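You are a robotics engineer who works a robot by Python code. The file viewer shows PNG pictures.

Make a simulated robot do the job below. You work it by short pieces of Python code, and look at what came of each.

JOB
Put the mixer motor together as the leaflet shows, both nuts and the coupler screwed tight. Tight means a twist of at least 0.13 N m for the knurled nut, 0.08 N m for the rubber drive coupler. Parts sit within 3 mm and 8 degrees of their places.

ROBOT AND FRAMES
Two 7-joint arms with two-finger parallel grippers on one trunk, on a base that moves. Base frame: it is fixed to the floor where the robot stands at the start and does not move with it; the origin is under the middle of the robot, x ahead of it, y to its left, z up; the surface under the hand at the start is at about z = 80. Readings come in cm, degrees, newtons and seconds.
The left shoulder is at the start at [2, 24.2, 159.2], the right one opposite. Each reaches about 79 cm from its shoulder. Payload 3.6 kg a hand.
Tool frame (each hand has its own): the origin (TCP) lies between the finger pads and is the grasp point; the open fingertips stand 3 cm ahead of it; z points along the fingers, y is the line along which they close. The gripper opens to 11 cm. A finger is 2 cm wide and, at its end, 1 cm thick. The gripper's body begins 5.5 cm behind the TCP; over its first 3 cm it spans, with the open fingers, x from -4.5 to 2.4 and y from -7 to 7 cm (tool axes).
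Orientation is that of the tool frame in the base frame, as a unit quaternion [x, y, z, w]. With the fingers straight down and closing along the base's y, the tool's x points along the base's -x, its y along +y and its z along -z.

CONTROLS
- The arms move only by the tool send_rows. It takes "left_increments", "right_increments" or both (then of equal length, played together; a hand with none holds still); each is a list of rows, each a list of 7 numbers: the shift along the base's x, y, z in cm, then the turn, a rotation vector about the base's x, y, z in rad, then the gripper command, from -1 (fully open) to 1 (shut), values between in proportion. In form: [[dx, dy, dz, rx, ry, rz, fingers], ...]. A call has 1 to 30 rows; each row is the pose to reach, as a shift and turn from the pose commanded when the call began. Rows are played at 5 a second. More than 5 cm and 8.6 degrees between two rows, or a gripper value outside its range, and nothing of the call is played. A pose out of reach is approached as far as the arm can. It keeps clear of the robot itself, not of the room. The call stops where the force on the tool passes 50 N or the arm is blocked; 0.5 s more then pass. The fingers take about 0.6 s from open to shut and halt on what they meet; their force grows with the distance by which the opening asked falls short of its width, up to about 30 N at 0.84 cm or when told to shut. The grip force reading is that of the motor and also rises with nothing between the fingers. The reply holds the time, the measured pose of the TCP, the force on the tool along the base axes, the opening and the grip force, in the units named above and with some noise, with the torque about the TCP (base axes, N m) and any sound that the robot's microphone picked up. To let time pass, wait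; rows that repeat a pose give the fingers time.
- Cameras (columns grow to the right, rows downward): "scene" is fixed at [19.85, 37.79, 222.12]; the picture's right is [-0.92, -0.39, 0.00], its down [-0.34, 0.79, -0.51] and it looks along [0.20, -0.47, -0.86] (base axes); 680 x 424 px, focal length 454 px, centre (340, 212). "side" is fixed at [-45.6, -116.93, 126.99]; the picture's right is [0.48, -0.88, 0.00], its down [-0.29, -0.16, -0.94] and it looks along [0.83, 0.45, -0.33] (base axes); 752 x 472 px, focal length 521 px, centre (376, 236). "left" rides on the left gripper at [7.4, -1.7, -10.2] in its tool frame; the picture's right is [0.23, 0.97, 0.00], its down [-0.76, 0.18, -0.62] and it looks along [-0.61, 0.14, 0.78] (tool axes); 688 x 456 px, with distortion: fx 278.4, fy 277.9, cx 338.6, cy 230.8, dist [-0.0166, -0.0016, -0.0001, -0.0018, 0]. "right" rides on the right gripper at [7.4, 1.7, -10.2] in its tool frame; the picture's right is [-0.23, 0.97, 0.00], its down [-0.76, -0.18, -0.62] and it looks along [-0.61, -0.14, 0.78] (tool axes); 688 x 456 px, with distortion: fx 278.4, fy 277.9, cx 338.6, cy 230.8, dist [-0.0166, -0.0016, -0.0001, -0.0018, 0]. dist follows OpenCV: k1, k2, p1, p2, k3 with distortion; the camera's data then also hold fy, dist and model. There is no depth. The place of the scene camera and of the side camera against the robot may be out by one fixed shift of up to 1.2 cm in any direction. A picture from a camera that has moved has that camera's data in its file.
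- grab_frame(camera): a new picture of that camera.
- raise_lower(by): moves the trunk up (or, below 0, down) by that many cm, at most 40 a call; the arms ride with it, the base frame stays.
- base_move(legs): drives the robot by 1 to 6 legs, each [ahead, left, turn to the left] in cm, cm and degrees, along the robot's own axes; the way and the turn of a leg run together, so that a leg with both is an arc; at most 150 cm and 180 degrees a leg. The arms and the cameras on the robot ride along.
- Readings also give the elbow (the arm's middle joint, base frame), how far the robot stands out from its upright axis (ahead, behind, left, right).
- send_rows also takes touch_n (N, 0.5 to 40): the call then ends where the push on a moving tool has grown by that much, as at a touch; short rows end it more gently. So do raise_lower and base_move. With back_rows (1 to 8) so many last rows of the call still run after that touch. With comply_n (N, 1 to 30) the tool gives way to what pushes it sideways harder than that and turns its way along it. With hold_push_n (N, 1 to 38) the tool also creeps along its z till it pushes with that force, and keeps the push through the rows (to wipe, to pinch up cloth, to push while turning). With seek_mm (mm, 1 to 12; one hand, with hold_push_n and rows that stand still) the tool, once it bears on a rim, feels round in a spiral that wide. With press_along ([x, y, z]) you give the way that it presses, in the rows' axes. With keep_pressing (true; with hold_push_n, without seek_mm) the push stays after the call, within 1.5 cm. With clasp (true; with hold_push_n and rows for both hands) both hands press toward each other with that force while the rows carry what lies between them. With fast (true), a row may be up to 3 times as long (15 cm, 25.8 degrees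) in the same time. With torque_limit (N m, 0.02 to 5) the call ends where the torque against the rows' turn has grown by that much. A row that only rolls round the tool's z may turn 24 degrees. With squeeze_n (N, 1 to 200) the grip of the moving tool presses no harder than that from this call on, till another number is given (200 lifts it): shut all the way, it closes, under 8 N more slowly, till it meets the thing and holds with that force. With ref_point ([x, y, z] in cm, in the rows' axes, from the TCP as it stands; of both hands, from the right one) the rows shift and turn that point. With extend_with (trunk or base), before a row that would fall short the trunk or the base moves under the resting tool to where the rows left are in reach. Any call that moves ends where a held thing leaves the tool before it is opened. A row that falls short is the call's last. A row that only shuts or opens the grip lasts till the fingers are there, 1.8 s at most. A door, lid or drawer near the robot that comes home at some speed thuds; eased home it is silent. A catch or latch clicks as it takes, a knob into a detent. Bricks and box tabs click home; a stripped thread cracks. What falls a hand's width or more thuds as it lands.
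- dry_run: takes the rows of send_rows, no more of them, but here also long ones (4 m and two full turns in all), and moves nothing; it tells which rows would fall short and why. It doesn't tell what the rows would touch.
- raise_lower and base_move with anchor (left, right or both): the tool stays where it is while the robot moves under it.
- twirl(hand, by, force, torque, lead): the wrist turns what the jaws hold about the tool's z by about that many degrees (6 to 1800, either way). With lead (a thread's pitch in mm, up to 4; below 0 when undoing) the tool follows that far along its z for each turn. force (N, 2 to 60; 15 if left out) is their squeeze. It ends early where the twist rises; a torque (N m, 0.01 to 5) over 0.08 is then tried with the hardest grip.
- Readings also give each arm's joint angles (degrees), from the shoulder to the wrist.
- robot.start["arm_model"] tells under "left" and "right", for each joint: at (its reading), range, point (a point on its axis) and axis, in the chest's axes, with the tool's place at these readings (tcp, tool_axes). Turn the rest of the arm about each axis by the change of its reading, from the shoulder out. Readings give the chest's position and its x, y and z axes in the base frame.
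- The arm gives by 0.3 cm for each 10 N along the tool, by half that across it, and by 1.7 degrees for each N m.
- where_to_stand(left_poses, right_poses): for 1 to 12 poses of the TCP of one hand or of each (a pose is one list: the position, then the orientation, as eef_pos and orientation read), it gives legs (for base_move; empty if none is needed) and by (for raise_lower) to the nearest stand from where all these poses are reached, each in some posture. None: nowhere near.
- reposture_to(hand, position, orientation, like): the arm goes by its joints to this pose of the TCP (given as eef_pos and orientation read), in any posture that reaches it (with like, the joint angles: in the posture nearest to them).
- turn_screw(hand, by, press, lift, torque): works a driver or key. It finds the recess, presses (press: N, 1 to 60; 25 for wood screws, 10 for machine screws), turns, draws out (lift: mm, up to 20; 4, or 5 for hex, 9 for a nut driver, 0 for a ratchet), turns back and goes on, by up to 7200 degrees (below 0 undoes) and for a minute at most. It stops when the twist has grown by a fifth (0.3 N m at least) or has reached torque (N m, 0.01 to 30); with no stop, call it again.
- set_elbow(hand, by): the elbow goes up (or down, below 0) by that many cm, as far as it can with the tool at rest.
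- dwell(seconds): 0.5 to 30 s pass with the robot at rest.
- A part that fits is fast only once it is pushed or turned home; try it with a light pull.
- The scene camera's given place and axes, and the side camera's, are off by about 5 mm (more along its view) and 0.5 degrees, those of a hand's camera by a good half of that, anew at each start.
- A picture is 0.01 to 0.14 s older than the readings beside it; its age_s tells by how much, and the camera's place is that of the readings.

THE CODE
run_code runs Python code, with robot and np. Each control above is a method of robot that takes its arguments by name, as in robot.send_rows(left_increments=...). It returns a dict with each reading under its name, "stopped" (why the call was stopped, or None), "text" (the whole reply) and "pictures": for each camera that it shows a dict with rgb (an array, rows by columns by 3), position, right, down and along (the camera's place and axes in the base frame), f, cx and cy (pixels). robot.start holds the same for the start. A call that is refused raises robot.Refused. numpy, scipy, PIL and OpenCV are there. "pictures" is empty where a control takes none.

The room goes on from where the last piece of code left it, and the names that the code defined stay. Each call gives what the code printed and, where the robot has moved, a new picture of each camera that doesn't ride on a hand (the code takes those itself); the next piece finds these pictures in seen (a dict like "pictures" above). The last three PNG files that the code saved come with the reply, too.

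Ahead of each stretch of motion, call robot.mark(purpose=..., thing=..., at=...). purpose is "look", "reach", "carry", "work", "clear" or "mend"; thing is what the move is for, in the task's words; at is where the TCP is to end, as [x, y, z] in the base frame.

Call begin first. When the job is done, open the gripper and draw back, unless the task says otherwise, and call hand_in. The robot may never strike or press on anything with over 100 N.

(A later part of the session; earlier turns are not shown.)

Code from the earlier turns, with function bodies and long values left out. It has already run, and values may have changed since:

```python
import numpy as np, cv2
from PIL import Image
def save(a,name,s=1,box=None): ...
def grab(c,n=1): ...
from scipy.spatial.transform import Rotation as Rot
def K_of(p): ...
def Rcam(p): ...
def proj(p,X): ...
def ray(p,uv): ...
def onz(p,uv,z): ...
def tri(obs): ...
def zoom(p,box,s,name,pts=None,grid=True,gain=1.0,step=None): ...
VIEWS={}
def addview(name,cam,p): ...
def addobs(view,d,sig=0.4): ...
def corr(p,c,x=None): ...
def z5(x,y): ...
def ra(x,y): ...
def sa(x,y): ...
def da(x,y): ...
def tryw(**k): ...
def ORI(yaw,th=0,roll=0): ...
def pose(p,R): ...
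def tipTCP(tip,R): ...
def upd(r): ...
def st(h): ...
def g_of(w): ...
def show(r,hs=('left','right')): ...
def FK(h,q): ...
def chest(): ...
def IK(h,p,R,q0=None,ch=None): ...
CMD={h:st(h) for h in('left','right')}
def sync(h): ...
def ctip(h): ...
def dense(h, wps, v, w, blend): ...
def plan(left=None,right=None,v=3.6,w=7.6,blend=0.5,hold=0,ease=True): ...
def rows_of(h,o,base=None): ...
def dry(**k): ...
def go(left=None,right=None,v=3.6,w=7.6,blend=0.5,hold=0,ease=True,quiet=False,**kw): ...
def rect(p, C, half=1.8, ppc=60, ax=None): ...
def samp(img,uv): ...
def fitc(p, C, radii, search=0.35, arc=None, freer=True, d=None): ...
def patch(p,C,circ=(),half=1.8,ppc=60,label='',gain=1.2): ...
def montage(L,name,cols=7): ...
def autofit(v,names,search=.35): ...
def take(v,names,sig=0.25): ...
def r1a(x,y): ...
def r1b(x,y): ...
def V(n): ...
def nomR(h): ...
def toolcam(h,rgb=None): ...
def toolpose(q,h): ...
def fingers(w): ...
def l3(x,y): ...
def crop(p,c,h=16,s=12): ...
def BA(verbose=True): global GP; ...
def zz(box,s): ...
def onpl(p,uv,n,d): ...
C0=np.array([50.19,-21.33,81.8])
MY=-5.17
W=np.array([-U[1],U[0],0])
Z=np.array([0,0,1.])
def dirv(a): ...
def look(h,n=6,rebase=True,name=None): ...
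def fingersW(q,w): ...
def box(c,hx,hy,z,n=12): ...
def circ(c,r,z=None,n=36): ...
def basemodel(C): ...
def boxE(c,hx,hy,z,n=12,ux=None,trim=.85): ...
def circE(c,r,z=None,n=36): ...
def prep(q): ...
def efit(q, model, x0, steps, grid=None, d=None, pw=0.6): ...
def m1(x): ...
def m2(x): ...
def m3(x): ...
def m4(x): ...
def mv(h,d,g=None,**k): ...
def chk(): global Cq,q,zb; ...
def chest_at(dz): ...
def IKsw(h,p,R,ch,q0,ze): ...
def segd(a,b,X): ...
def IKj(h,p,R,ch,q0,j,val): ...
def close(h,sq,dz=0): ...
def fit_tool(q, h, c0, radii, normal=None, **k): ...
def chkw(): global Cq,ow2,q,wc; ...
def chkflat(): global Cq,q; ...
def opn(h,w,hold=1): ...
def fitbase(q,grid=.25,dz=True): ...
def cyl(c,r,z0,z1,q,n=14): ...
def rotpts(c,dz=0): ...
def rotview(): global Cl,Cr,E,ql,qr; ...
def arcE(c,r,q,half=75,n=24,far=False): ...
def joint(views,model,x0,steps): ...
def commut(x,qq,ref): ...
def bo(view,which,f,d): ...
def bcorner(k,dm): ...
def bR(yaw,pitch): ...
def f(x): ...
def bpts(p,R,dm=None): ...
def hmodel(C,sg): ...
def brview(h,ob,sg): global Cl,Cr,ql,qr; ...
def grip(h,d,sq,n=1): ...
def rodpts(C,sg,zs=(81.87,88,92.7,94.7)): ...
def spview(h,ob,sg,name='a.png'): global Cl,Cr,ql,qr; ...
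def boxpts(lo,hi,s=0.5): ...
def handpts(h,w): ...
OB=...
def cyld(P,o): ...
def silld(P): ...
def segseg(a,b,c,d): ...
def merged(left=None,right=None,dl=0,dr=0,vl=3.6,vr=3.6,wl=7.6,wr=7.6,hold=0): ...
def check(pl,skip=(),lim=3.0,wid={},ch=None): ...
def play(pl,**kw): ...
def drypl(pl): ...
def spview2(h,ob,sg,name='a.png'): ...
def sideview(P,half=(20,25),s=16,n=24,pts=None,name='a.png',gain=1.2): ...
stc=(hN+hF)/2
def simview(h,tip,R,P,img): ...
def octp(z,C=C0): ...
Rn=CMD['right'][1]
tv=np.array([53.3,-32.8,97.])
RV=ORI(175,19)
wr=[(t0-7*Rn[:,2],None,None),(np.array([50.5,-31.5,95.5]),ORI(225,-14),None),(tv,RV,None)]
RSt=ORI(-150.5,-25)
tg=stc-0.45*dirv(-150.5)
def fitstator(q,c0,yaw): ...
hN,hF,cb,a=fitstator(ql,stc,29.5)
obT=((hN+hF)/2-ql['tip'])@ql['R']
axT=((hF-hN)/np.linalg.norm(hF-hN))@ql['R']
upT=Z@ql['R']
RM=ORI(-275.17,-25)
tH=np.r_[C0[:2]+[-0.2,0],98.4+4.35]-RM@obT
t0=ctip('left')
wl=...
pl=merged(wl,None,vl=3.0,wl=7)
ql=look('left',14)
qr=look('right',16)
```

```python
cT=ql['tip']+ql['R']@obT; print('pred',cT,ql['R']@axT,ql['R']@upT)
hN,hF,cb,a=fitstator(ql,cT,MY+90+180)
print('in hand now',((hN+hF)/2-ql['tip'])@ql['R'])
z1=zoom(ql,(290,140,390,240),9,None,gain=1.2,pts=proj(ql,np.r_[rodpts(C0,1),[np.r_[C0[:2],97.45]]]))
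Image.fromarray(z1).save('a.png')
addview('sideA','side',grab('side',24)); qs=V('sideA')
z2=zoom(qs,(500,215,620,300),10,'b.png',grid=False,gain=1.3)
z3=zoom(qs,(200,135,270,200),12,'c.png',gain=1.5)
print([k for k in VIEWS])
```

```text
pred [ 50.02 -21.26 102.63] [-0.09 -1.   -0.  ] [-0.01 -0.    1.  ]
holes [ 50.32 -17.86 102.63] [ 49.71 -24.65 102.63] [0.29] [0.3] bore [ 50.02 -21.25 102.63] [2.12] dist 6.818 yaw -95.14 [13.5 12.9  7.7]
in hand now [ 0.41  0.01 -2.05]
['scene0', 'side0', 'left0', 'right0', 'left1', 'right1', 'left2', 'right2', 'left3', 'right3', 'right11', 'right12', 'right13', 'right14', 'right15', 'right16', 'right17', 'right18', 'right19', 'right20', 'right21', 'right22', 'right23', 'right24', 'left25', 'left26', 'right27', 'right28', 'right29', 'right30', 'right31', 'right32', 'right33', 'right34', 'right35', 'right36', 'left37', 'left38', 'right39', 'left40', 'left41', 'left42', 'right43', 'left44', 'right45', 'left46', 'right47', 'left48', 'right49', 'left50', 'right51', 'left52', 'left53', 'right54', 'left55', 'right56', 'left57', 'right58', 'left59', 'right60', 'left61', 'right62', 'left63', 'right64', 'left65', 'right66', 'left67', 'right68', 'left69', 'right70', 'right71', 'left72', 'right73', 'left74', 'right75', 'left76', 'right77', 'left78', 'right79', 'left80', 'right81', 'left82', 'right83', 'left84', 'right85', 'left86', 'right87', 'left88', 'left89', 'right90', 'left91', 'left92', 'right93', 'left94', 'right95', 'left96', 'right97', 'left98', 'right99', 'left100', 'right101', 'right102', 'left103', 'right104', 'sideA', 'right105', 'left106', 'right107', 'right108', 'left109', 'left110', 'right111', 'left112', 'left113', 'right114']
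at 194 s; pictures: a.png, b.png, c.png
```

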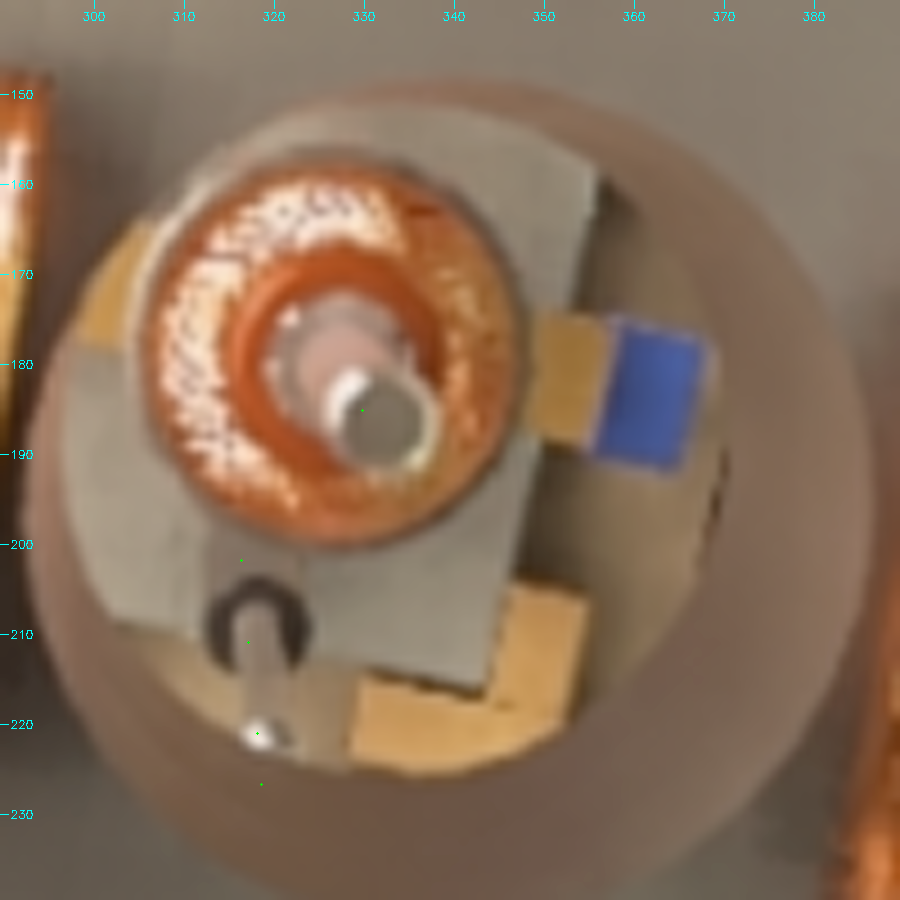

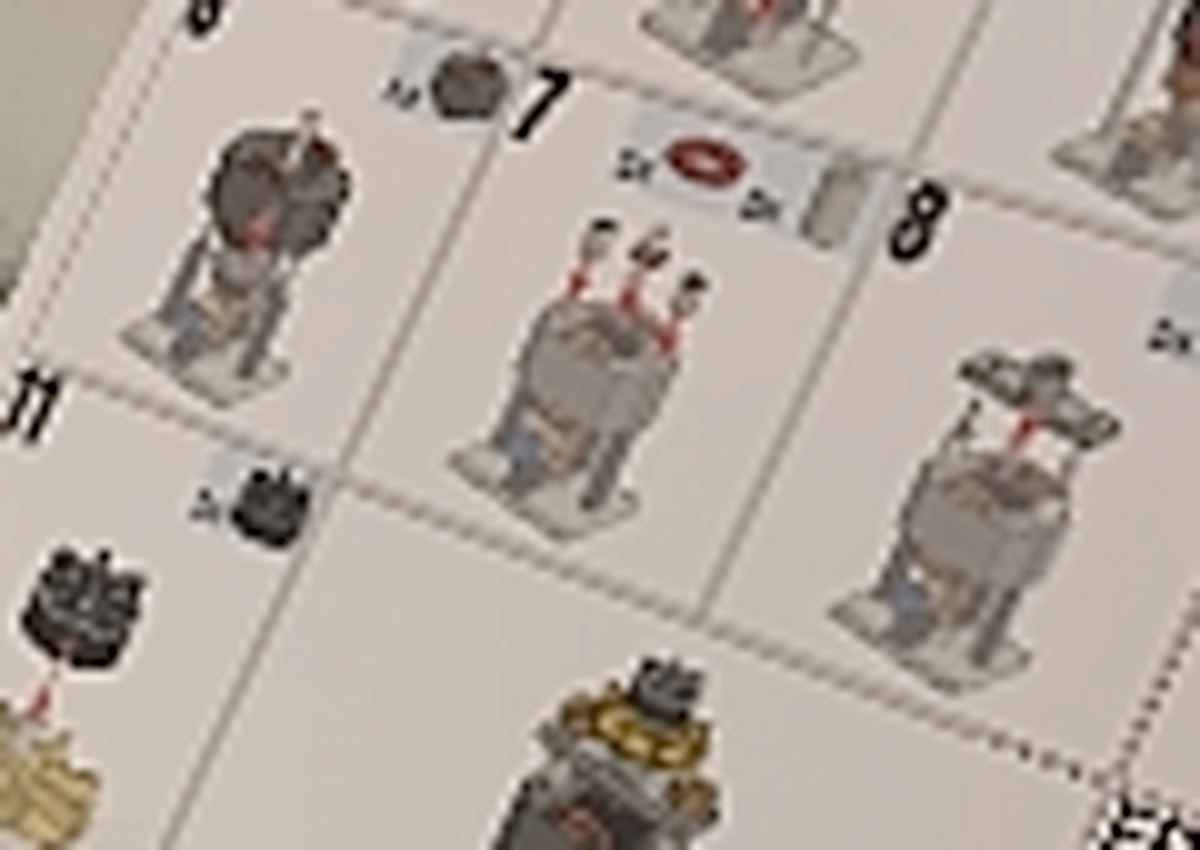

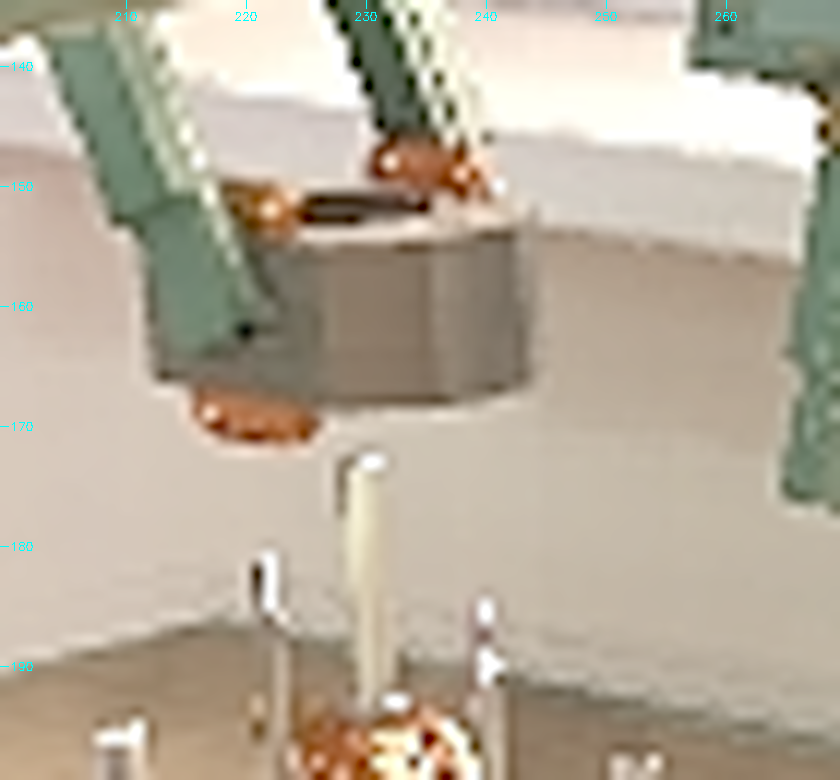

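```python
sh,rs_,s=fitc(ql,onz(ql,[332,186.3],97.45),[0.28],search=.1); print('shaft top',sh,rs_)
co,rs_,s=fitc(ql,np.r_[sh[:2],90.6],[2.0],search=.2); print('core',co,rs_)
sp,rs_,s=fitc(ql,onz(ql,[318.3,209],86.9),[0.6],search=.1,arc=[(-200,20)]); print('spacer top',sp,rs_, sp-3.4*W)
print('thread',onz(ql,[319.3,221.3],92.9)-3.4*W)
# earlier overhead views: shaft top relative to the visible rod top
for nm,uv,sg in(('left92',(370.7,79.3),-1),('left94',(369.8,78.5),-1),('left96',(375.3,66.3),-1),('right105',(298.6,94.7),1),('right107',(297.2,91.5),1)):
    q=V(nm); pr=onz(q,uv,94.75)-sg*3.4*W; s1,r1,_=fitc(q,np.r_[pr[:2],97.45],[0.28],search=.3); c1,r2,_=fitc(q,np.r_[pr[:2],90.6],[2.0],search=.2)
    print(nm,'mid',pr,'shaft-mid',(s1-pr)[:2],r1,'core-mid',(c1-pr)[:2],r2)
q=V('right108'); s1,r1,_=fitc(q,onz(q,[105,22],97.45),[0.28],search=.2); print('108 shaft',s1,r1,'rodR',fitc(q,onz(q,[293,229],94.75),[.14],search=.05)[0]+3.4*W)
```

```text
shaft top [ 50.03 -21.25  97.45] [0.28]
core [ 50.09 -21.29  90.6 ] [1.97]
spacer top [ 50.37 -17.9   86.9 ] [0.59] [ 50.07 -21.28  86.9 ]
thread [ 50.1  -21.36  92.9 ]
left92 mid [ 49.95 -21.37  94.75] shaft-mid [0.25 0.01] [0.24] core-mid [0.01 0.01] [1.92]
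left94 mid [ 50.01 -21.41  94.75] shaft-mid [0.02 0.02] [0.29] core-mid [0.09 0.01] [1.97]
left96 mid [ 50.11 -21.43  94.75] shaft-mid [0.02 0.03] [0.28] core-mid [0.08 0.02] [1.95]
right105 mid [ 49.98 -21.38  94.75] shaft-mid [ 0.27 -0.33] [0.1] core-mid [-0.03 -0.04] [1.94]
right107 mid [ 50.02 -21.25  94.75] shaft-mid [ 0.07 -0.09] [0.35] core-mid [-0.07 -0.02] [1.95]
108 shaft [ 50.08 -21.39  97.45] [0.24] rodR [ 49.88 -21.37  94.75]
at 194 s; pictures: none, as the robot has not moved
```

```python
t0=ctip('left')
r=go(left=[(t0+[0,-0.03,-3.8],None,None)],v=0.9)
def stview():
    global ql,qr
    ql=look('left',14); qr=look('right',14)
    cT=ql['tip']+ql['R']@obT; print('up',ql['R']@upT)
    hN,hF,cb,a=fitstator(ql,cT,MY+90+180)
    sh,rs_,s=fitc(ql,np.r_[cb[:2],97.45],[0.28],search=.3); print('shaft top',sh,rs_,'stator-shaft',(cb-sh))
    co,rs_,s=fitc(ql,np.r_[sh[:2],90.6],[1.97],search=.2); print('core',co,rs_,'stator-core',cb-co)
    Cr,s,M=fitbase(qr); print('base in right',Cr,s)
    mid=Cr+[-0.07,0,0]
    P=np.r_[octp(cb[2]-3.6+Cr[2]-81.9,mid),octp(cb[2]+Cr[2]-81.9,mid),rodpts(mid,1),rodpts(mid,-1)]
    z1=zoom(qr,(130,190,290,310),7,None,gain=1.4,pts=proj(qr,P))
    z0=zoom(ql,(280,135,400,255),7,None,gain=1.2,pts=proj(ql,np.r_[circ(sh,.28,97.45,12),circ(co,1.97,90.6,24)][:,:3]))
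    Image.fromarray(np.concatenate([z0,z1],1)).save('a.png'); return cb,sh,co
cb,sh,co=stview()
```

```text
t 196.0 stopped: None
  left tcp [ 49.98 -20.64  99.77] tip [ 49.87 -21.89  97.05] z [-0.04 -0.42 -0.91] y [-1.    0.09 -0.  ] F [-0.8, 0.1, -5.5] T [0.04, 0.0, -0.01] w 5.8 gf 30.1 
     q [68.3, -7.7, -46.5, 91.2, 110.1, -136.8, -148.8] elb [40.51, 8.21, 100.11]
  | left joints allow a turn about the tool's z of: [30.0, -360.0]
  err left [-0.13 -0.13  0.25] [ 0.2  -0.    0.04]
left115 tip [ 50.01 -22.02  96.92] vs cmd [ 0.02 -0.25  0.12] [0.11 0.08 0.04]
right116 tip [ 53.41 -32.67  96.76] vs cmd [-0.   -0.   -0.01] [ 0.03 -0.09  0.16]
up [-0. -0.  1.]
holes [ 50.35 -18.14  98.94] [ 49.74 -24.93  98.94] [0.29] [0.3] bore [ 50.05 -21.53  98.94] [2.12] dist 6.817 yaw -95.09 [13.4 12.1  7.2]
shaft top [ 50.12 -21.4   97.45] [0.3] stator-shaft [-0.07 -0.13  1.49]
core [ 50.15 -21.44  90.6 ] [1.95] stator-core [-0.1  -0.1   8.34]
base in right [ 50.03 -21.26  81.81] 8.003474235534668
at 196 s; pictures: scene, side, a.png
```

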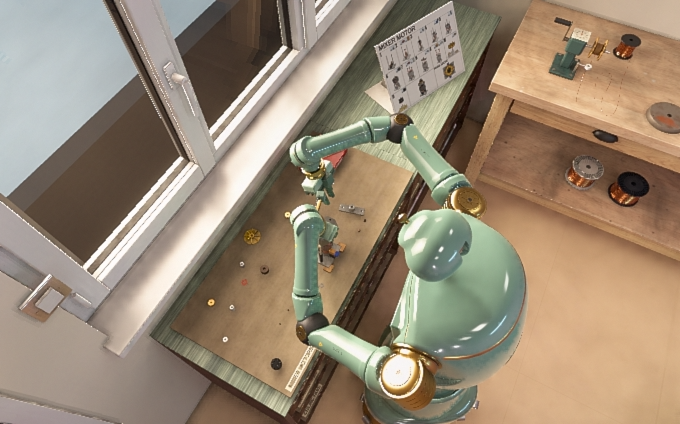

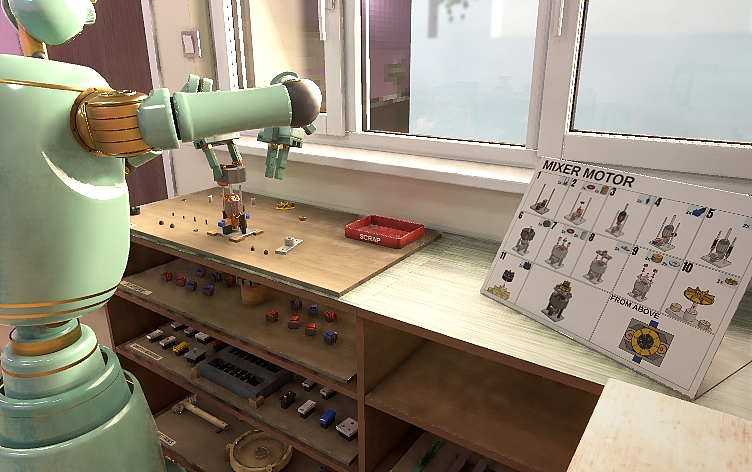

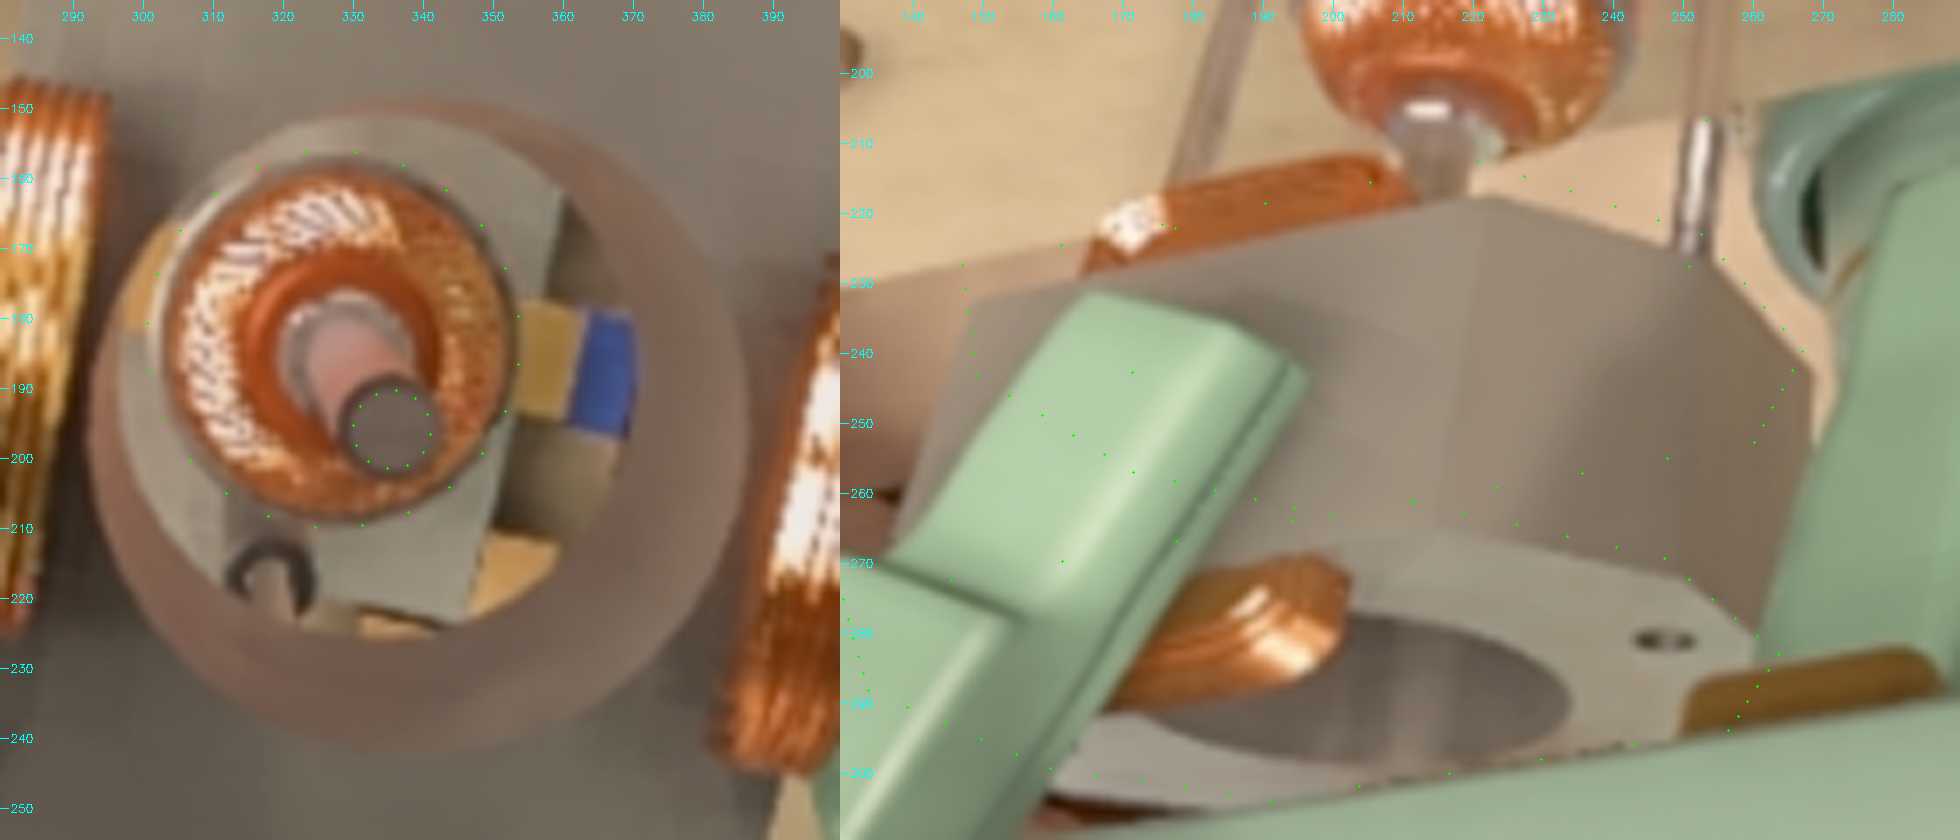

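```python
t0=ctip('left')
r=go(left=[(t0+[0.05,0.09,-0.25],None,None)],v=0.15)
cb,sh,co=stview()
```

```text
t 197.0 stopped: None
  left tcp [ 50.03 -20.66  99.59] tip [ 49.92 -21.91  96.87] z [-0.04 -0.42 -0.91] y [-1.    0.09 -0.  ] F [0.3, 0.0, -4.9] T [0.01, 0.03, 0.0] w 5.8 gf 29.6 
     q [67.9, -7.6, -46.5, 91.3, 109.7, -136.7, -149.2] elb [40.21, 8.19, 99.92]
  | left joints allow a turn about the tool's z of: [30.0, -360.0]
  err left [-0.14  0.01  0.2 ] [ 0.17 -0.03  0.03]
left117 tip [ 49.95 -21.89  96.79] vs cmd [-0.11  0.04  0.13] [ 0.13 -0.09  0.07]
right118 tip [ 53.4  -32.67  96.76] vs cmd [-0.01  0.   -0.  ] [ 0.03 -0.06  0.11]
up [-0.   -0.01  1.  ]
holes [ 50.28 -18.01  98.82] [ 49.68 -24.8   98.82] [0.29] [0.3] bore [ 49.98 -21.4   98.82] [2.12] dist 6.817 yaw -95.05 [14.  11.5  7.5]
shaft top [ 49.98 -21.34  97.45] [0.3] stator-shaft [-0.   -0.06  1.37]
core [ 50.02 -21.37  90.6 ] [1.97] stator-core [-0.04 -0.02  8.22]
base in right [ 50.03 -21.27  81.82] 7.92578125
at 197 s; pictures: scene, side, a.png
```

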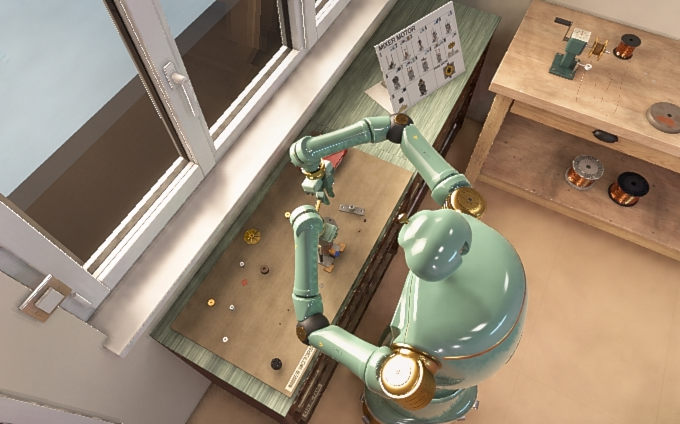

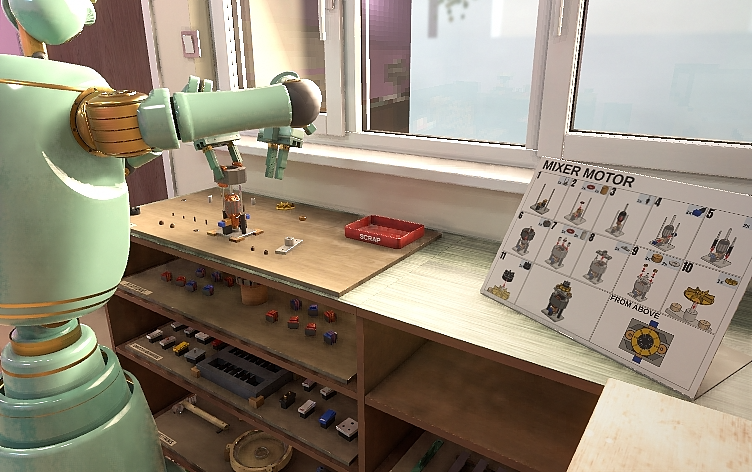

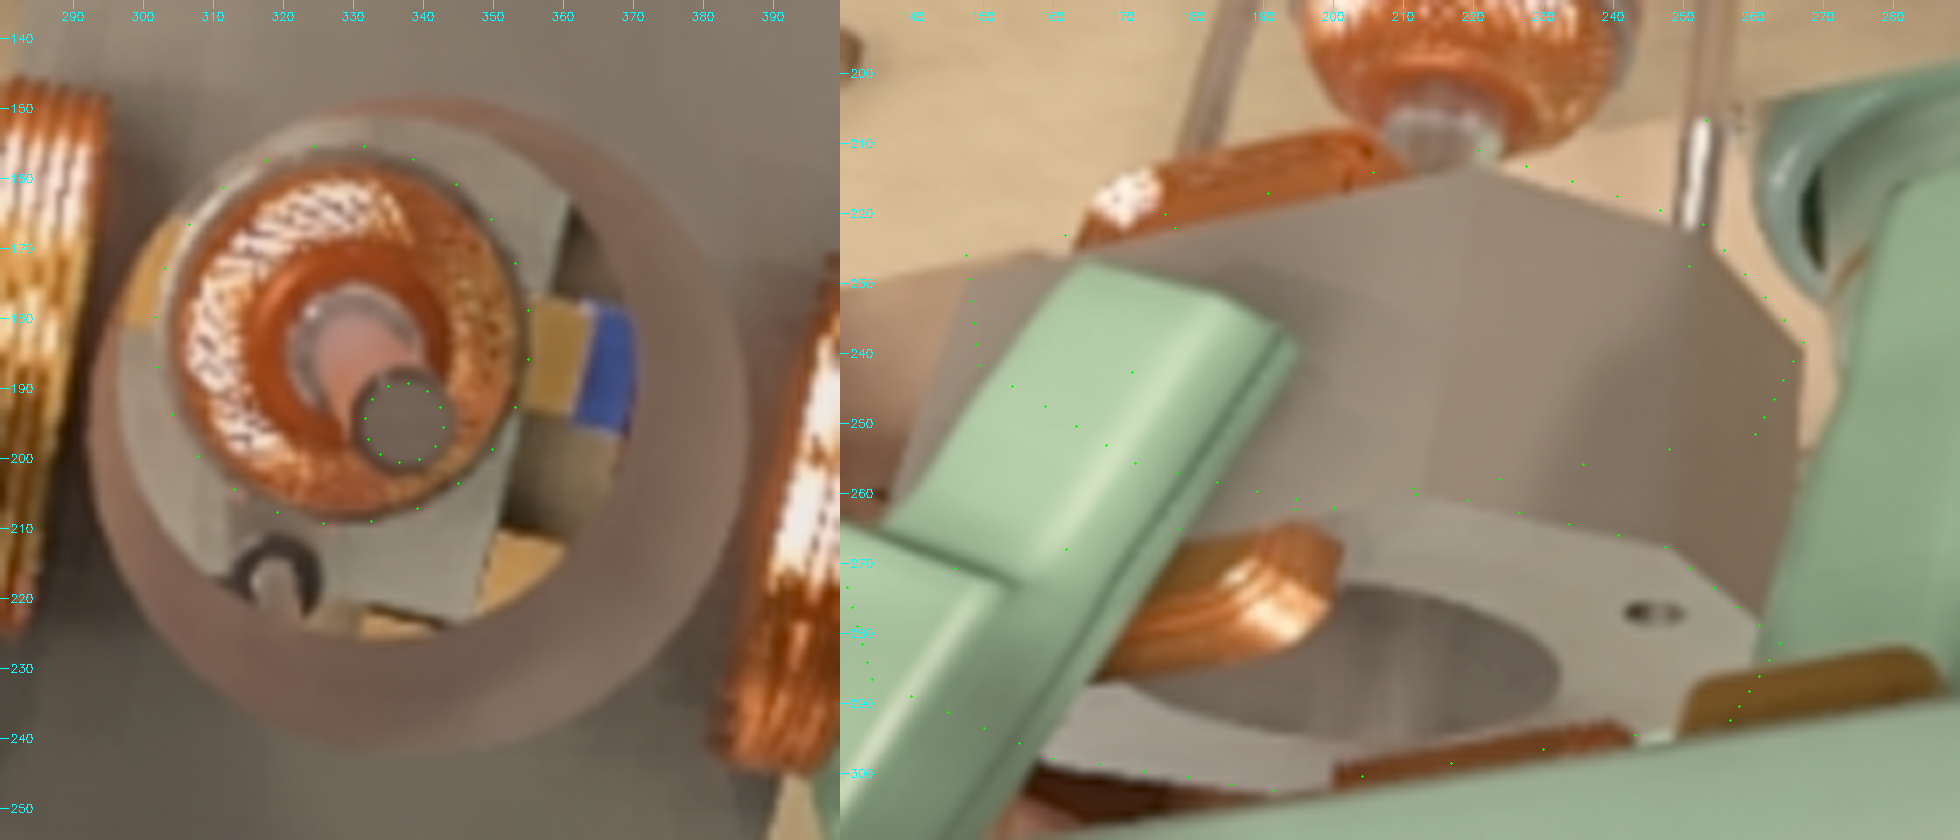

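```python
t0=ctip('left')
r=go(left=[(t0+[0.0,0.03,-0.3],None,None),(t0+[0.0,0.04,-1.6],None,None)],v=0.2,touch_n=4)
cb,sh,co=stview()
```

```text
t 199.5 stopped: None
  left tcp [ 50.12 -20.58  97.86] tip [ 50.01 -21.83  95.13] z [-0.04 -0.42 -0.91] y [-1.    0.09 -0.  ] F [0.0, -0.7, -5.1] T [0.06, -0.02, 0.01] w 5.8 gf 30.5 
     q [65.3, -7.4, -46.4, 91.5, 106.9, -135.8, -151.6] elb [39.88, 8.22, 98.78]
  | left joints allow a turn about the tool's z of: [30.0, -360.0]
  err left [ 0.06  0.01 -0.05] [ 0.2  -0.12 -0.13]
left119 tip [ 50.11 -21.67  95.13] vs cmd [ 0.17  0.18 -0.06] [ 0.14 -0.04 -0.03]
right120 tip [ 53.41 -32.67  96.76] vs cmd [0.01 0.   0.  ] [ 0.02 -0.04  0.08]
up [-0.   -0.01  1.  ]
holes [ 50.45 -17.79  97.16] [ 49.84 -24.59  97.16] [0.29] [0.3] bore [ 50.15 -21.18  97.16] [2.12] dist 6.826 yaw -95.1 [14.6  9.7  7.6]
shaft top [ 50.04 -21.37  97.45] [0.28] stator-shaft [ 0.11  0.19 -0.29]
core [ 50.15 -21.28  90.6 ] [1.96] stator-core [-0.    0.1   6.56]
base in right [ 50.03 -21.26  81.81] 7.933511257171631
at 200 s; pictures: scene, side, a.png
```

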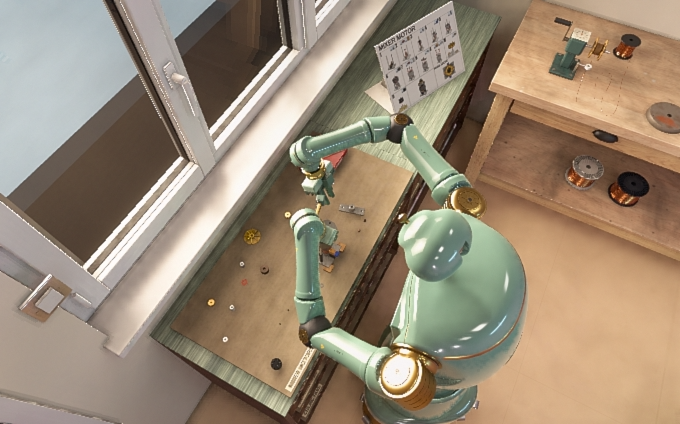

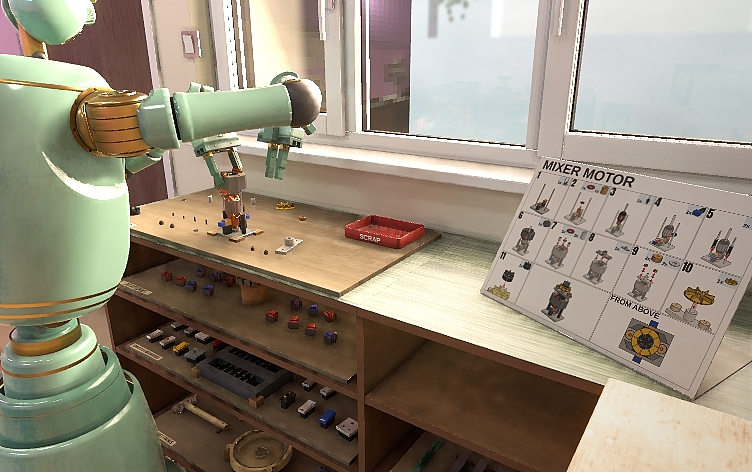

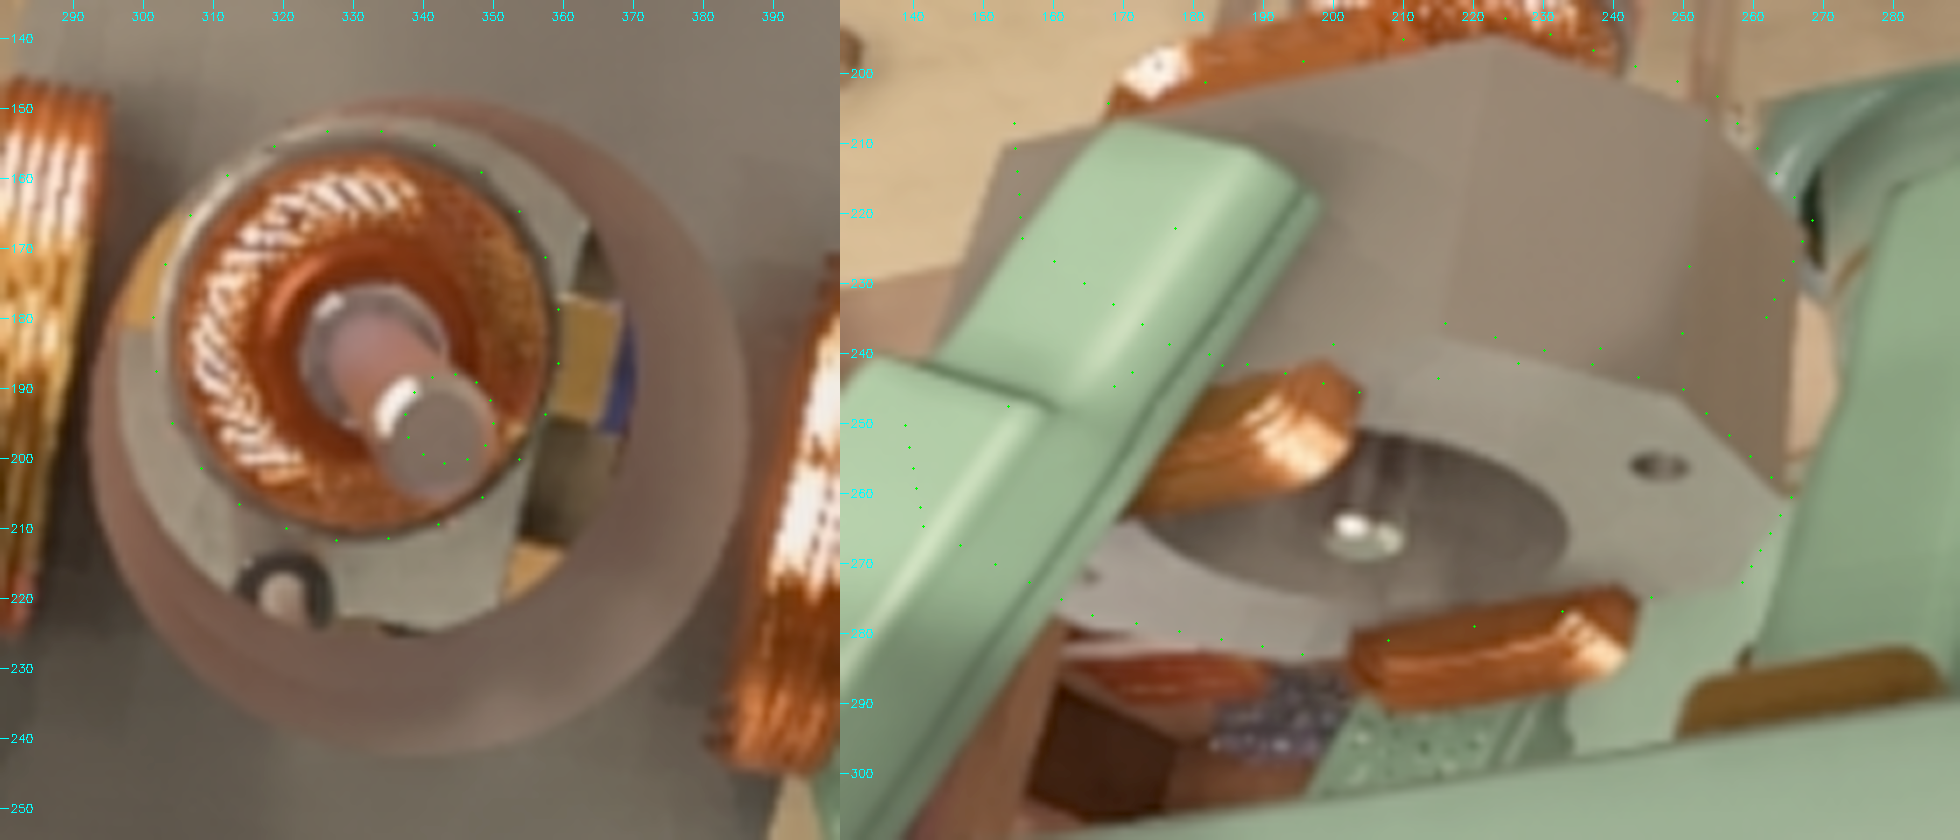

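```python
t0=ctip('left')
wl=[(np.r_[t0[:2]+[-0.02,-0.04],88.05],None,None)]
pl=merged(wl,None,vl=0.35); check(pl,wid={'left':5.8}); drypl(pl)
r=play(pl,touch_n=9,comply_n=2.5)
ql=look('left',8); qr=look('right',8); save(ql['rgb'],'a.png',2); zoom(qr,(120,80,320,280),5,'b.png',gain=1.3);
```

```text
23 rows; arm axes [16.2  0. ] hands [2. 5.] {('left', 'finger', 'shaft'): (2.44, 22), ('left', 'finger', 'core'): (0.79, 22), ('left', 'finger', 'rodL'): (2.58, 22), ('left', 'body', 'shaft'): (0.63, 22), ('left', 'body', 'rodL'): (0.73, 22), ('left', 'upper', 'shaft'): (2.74, 22)} end q {'left': array([  54.,   -8.,  -45.,   90.,   92., -130., -164.])}
every row is in reach
t 201.2 stopped: stopped in row 6 (left hand): the force on the tool changed by as much as was asked; the commanded pose now lies on the row's line, as far along as the tool got
  left tcp [ 50.28 -20.46  97.02] tip [ 50.17 -21.74  94.31] z [-0.04 -0.43 -0.9 ] y [-1.    0.09 -0.  ] F [-1.6, 0.6, -5.3] T [0.02, 0.06, -0.12] w 5.8 gf 29.8 
     q [63.7, -7.4, -46.0, 91.6, 104.9, -134.7, -153.6] elb [39.16, 8.44, 97.65]
  | left joints allow a turn about the tool's z of: [20.0, -340.0]
  | stopped in row 6 (left hand): the force on the tool changed by as much as was asked; the commanded pose now lies on the row's line, as far along as the tool got
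  err left [0. 0. 0.] [0. 0. 0.]
left121 tip [ 50.14 -21.69  94.17] vs cmd [-0.03  0.05 -0.14] [-0.15  0.17  0.03]
right122 tip [ 53.36 -32.66  96.77] vs cmd [-0.05  0.01  0.02] [ 0.01 -0.04  0.06]
at 201 s; pictures: scene, side, a.png, b.png
```

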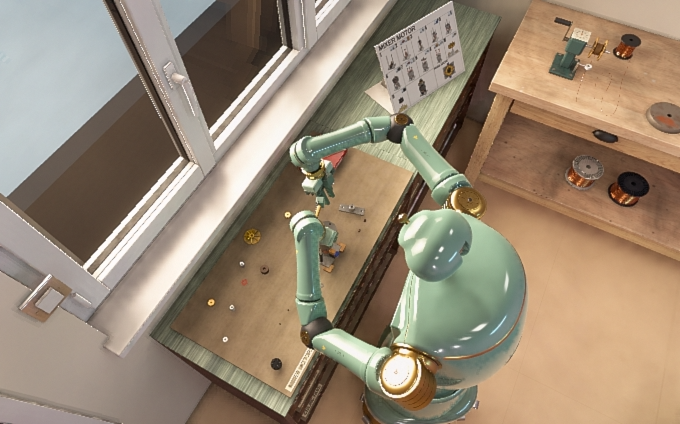

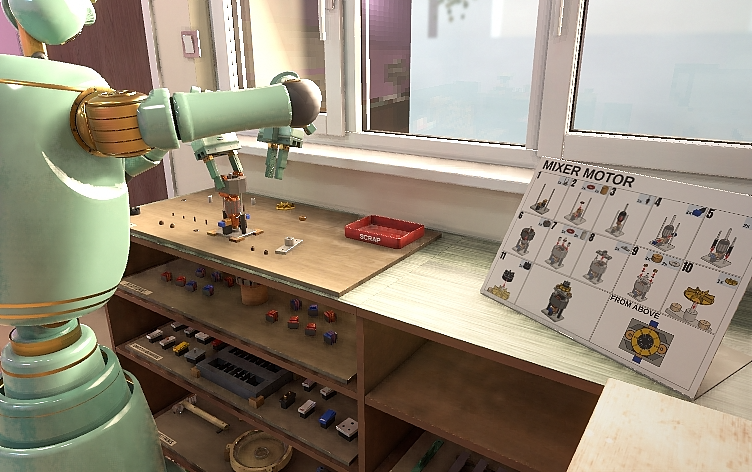

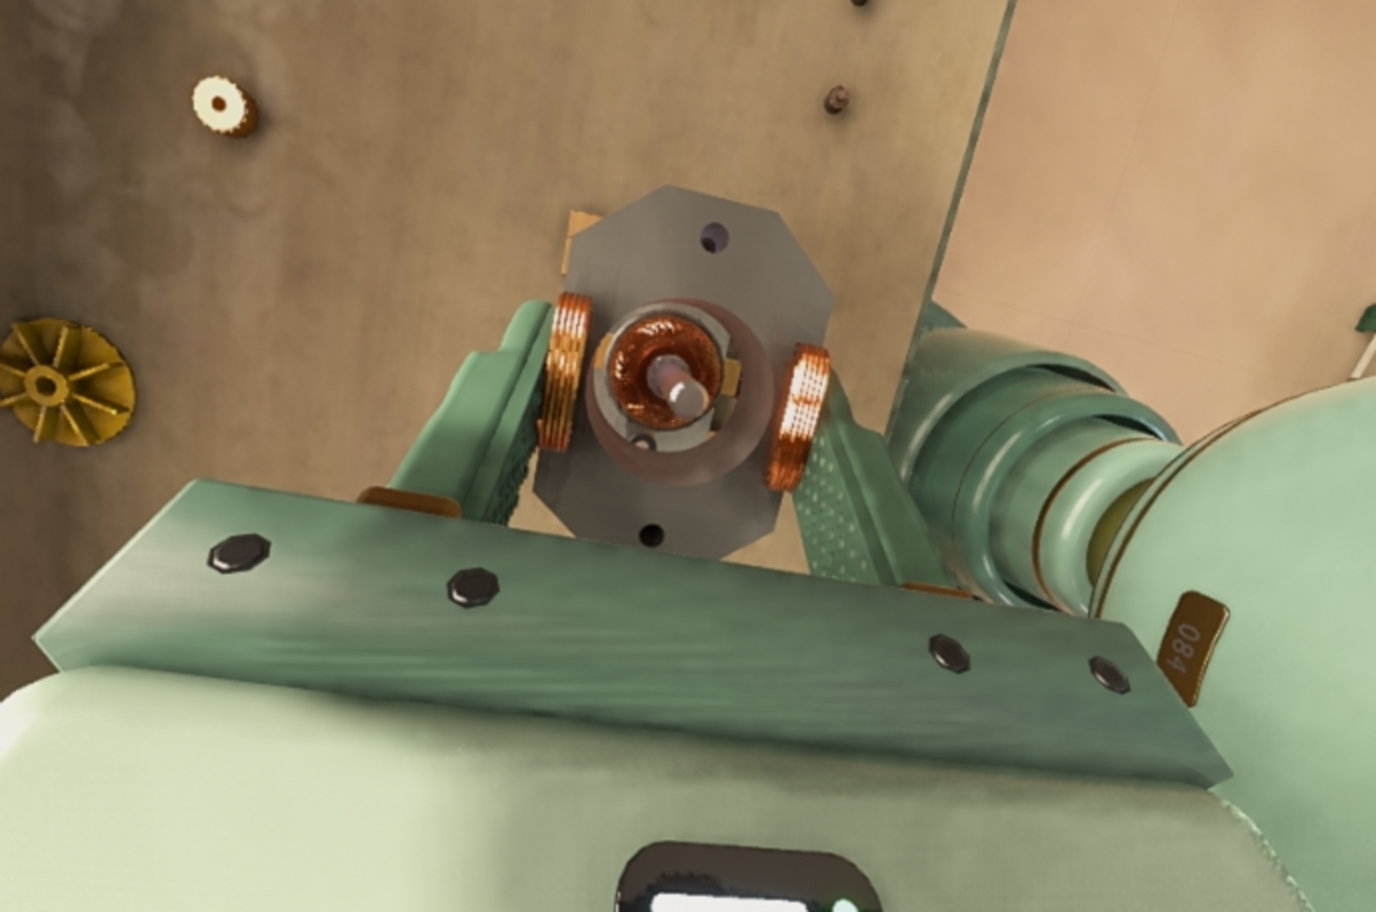

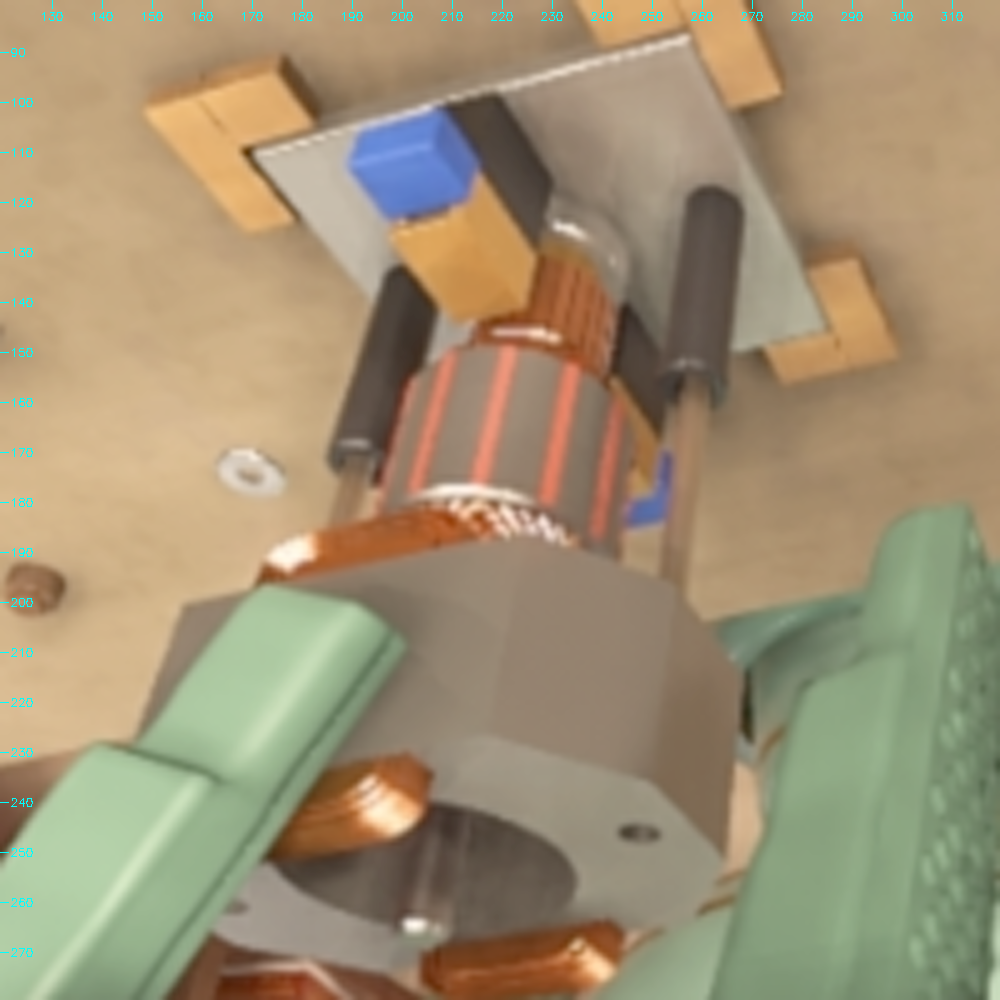

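```python
t0=ctip('left'); Rn=Rot.from_euler('z',-0.2,degrees=True).as_matrix()@CMD['left'][1]
wl=[(t0+[-0.10,-0.03,0.0],Rn,None),(t0+[-0.11,-0.04,-0.3],Rn,None),(t0+[-0.11,-0.04,-1.2],Rn,None)]
r=go(left=wl,v=0.15,touch_n=9,blend=0.1)
```

```text
t 203.7 stopped: None
  left tcp [ 50.04 -20.57  95.74] tip [ 49.94 -21.85  93.03] z [-0.03 -0.43 -0.9 ] y [-1.    0.09 -0.  ] F [0.8, 1.7, -6.4] T [0.12, -0.02, 0.04] w 5.8 gf 30.0 
     q [61.9, -7.5, -46.2, 91.8, 102.5, -133.8, -155.1] elb [38.94, 8.38, 96.99]
  | left joints allow a turn about the tool's z of: [20.0, -340.0]
  err left [-0.1  -0.12  0.06] [ 0.05 -0.02  0.35]
at 204 s; pictures: scene, side
```

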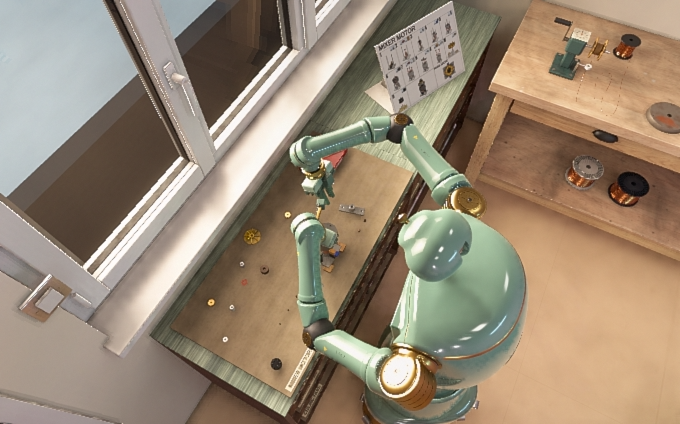

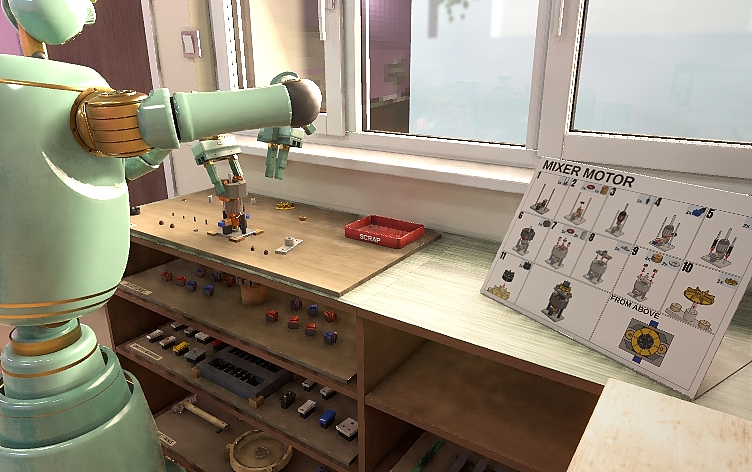

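```python
t0=ctip('left')
wl=[(t0+[0.04,0.05,-0.5],None,None),(np.r_[t0[:2]+[0.04,0.06],88.0],None,None)]
r=go(left=wl,v=0.27,touch_n=10,comply_n=3)
ql=look('left',8); qr=look('right',8); save(ql['rgb'],'a.png',2); zoom(qr,(120,80,320,280),5,'b.png',gain=1.3);
```

```text
t 208.1 stopped: None
  left tcp [ 50.17 -20.54  91.27] tip [ 50.07 -21.8   88.55] z [-0.03 -0.42 -0.91] y [-1.    0.09 -0.01] F [1.0, -0.7, 3.2] T [0.23, -0.07, -0.02] w 5.8 gf 29.9 
     q [55.5, -7.4, -46.2, 90.6, 93.4, -128.9, -163.5] elb [36.25, 8.34, 94.33]
  | left joints allow a turn about the tool's z of: [0.0, -340.0]
  err left [0. 0. 0.] [0. 0. 0.]
left123 tip [ 49.86 -21.87  88.52] vs cmd [-0.21 -0.07 -0.03] [-0.12 -0.01  0.22]
right124 tip [ 53.37 -32.68  96.76] vs cmd [ 0.01 -0.02 -0.01] [ 0.01 -0.03  0.03]
at 208 s; pictures: scene, side, a.png, b.png
```

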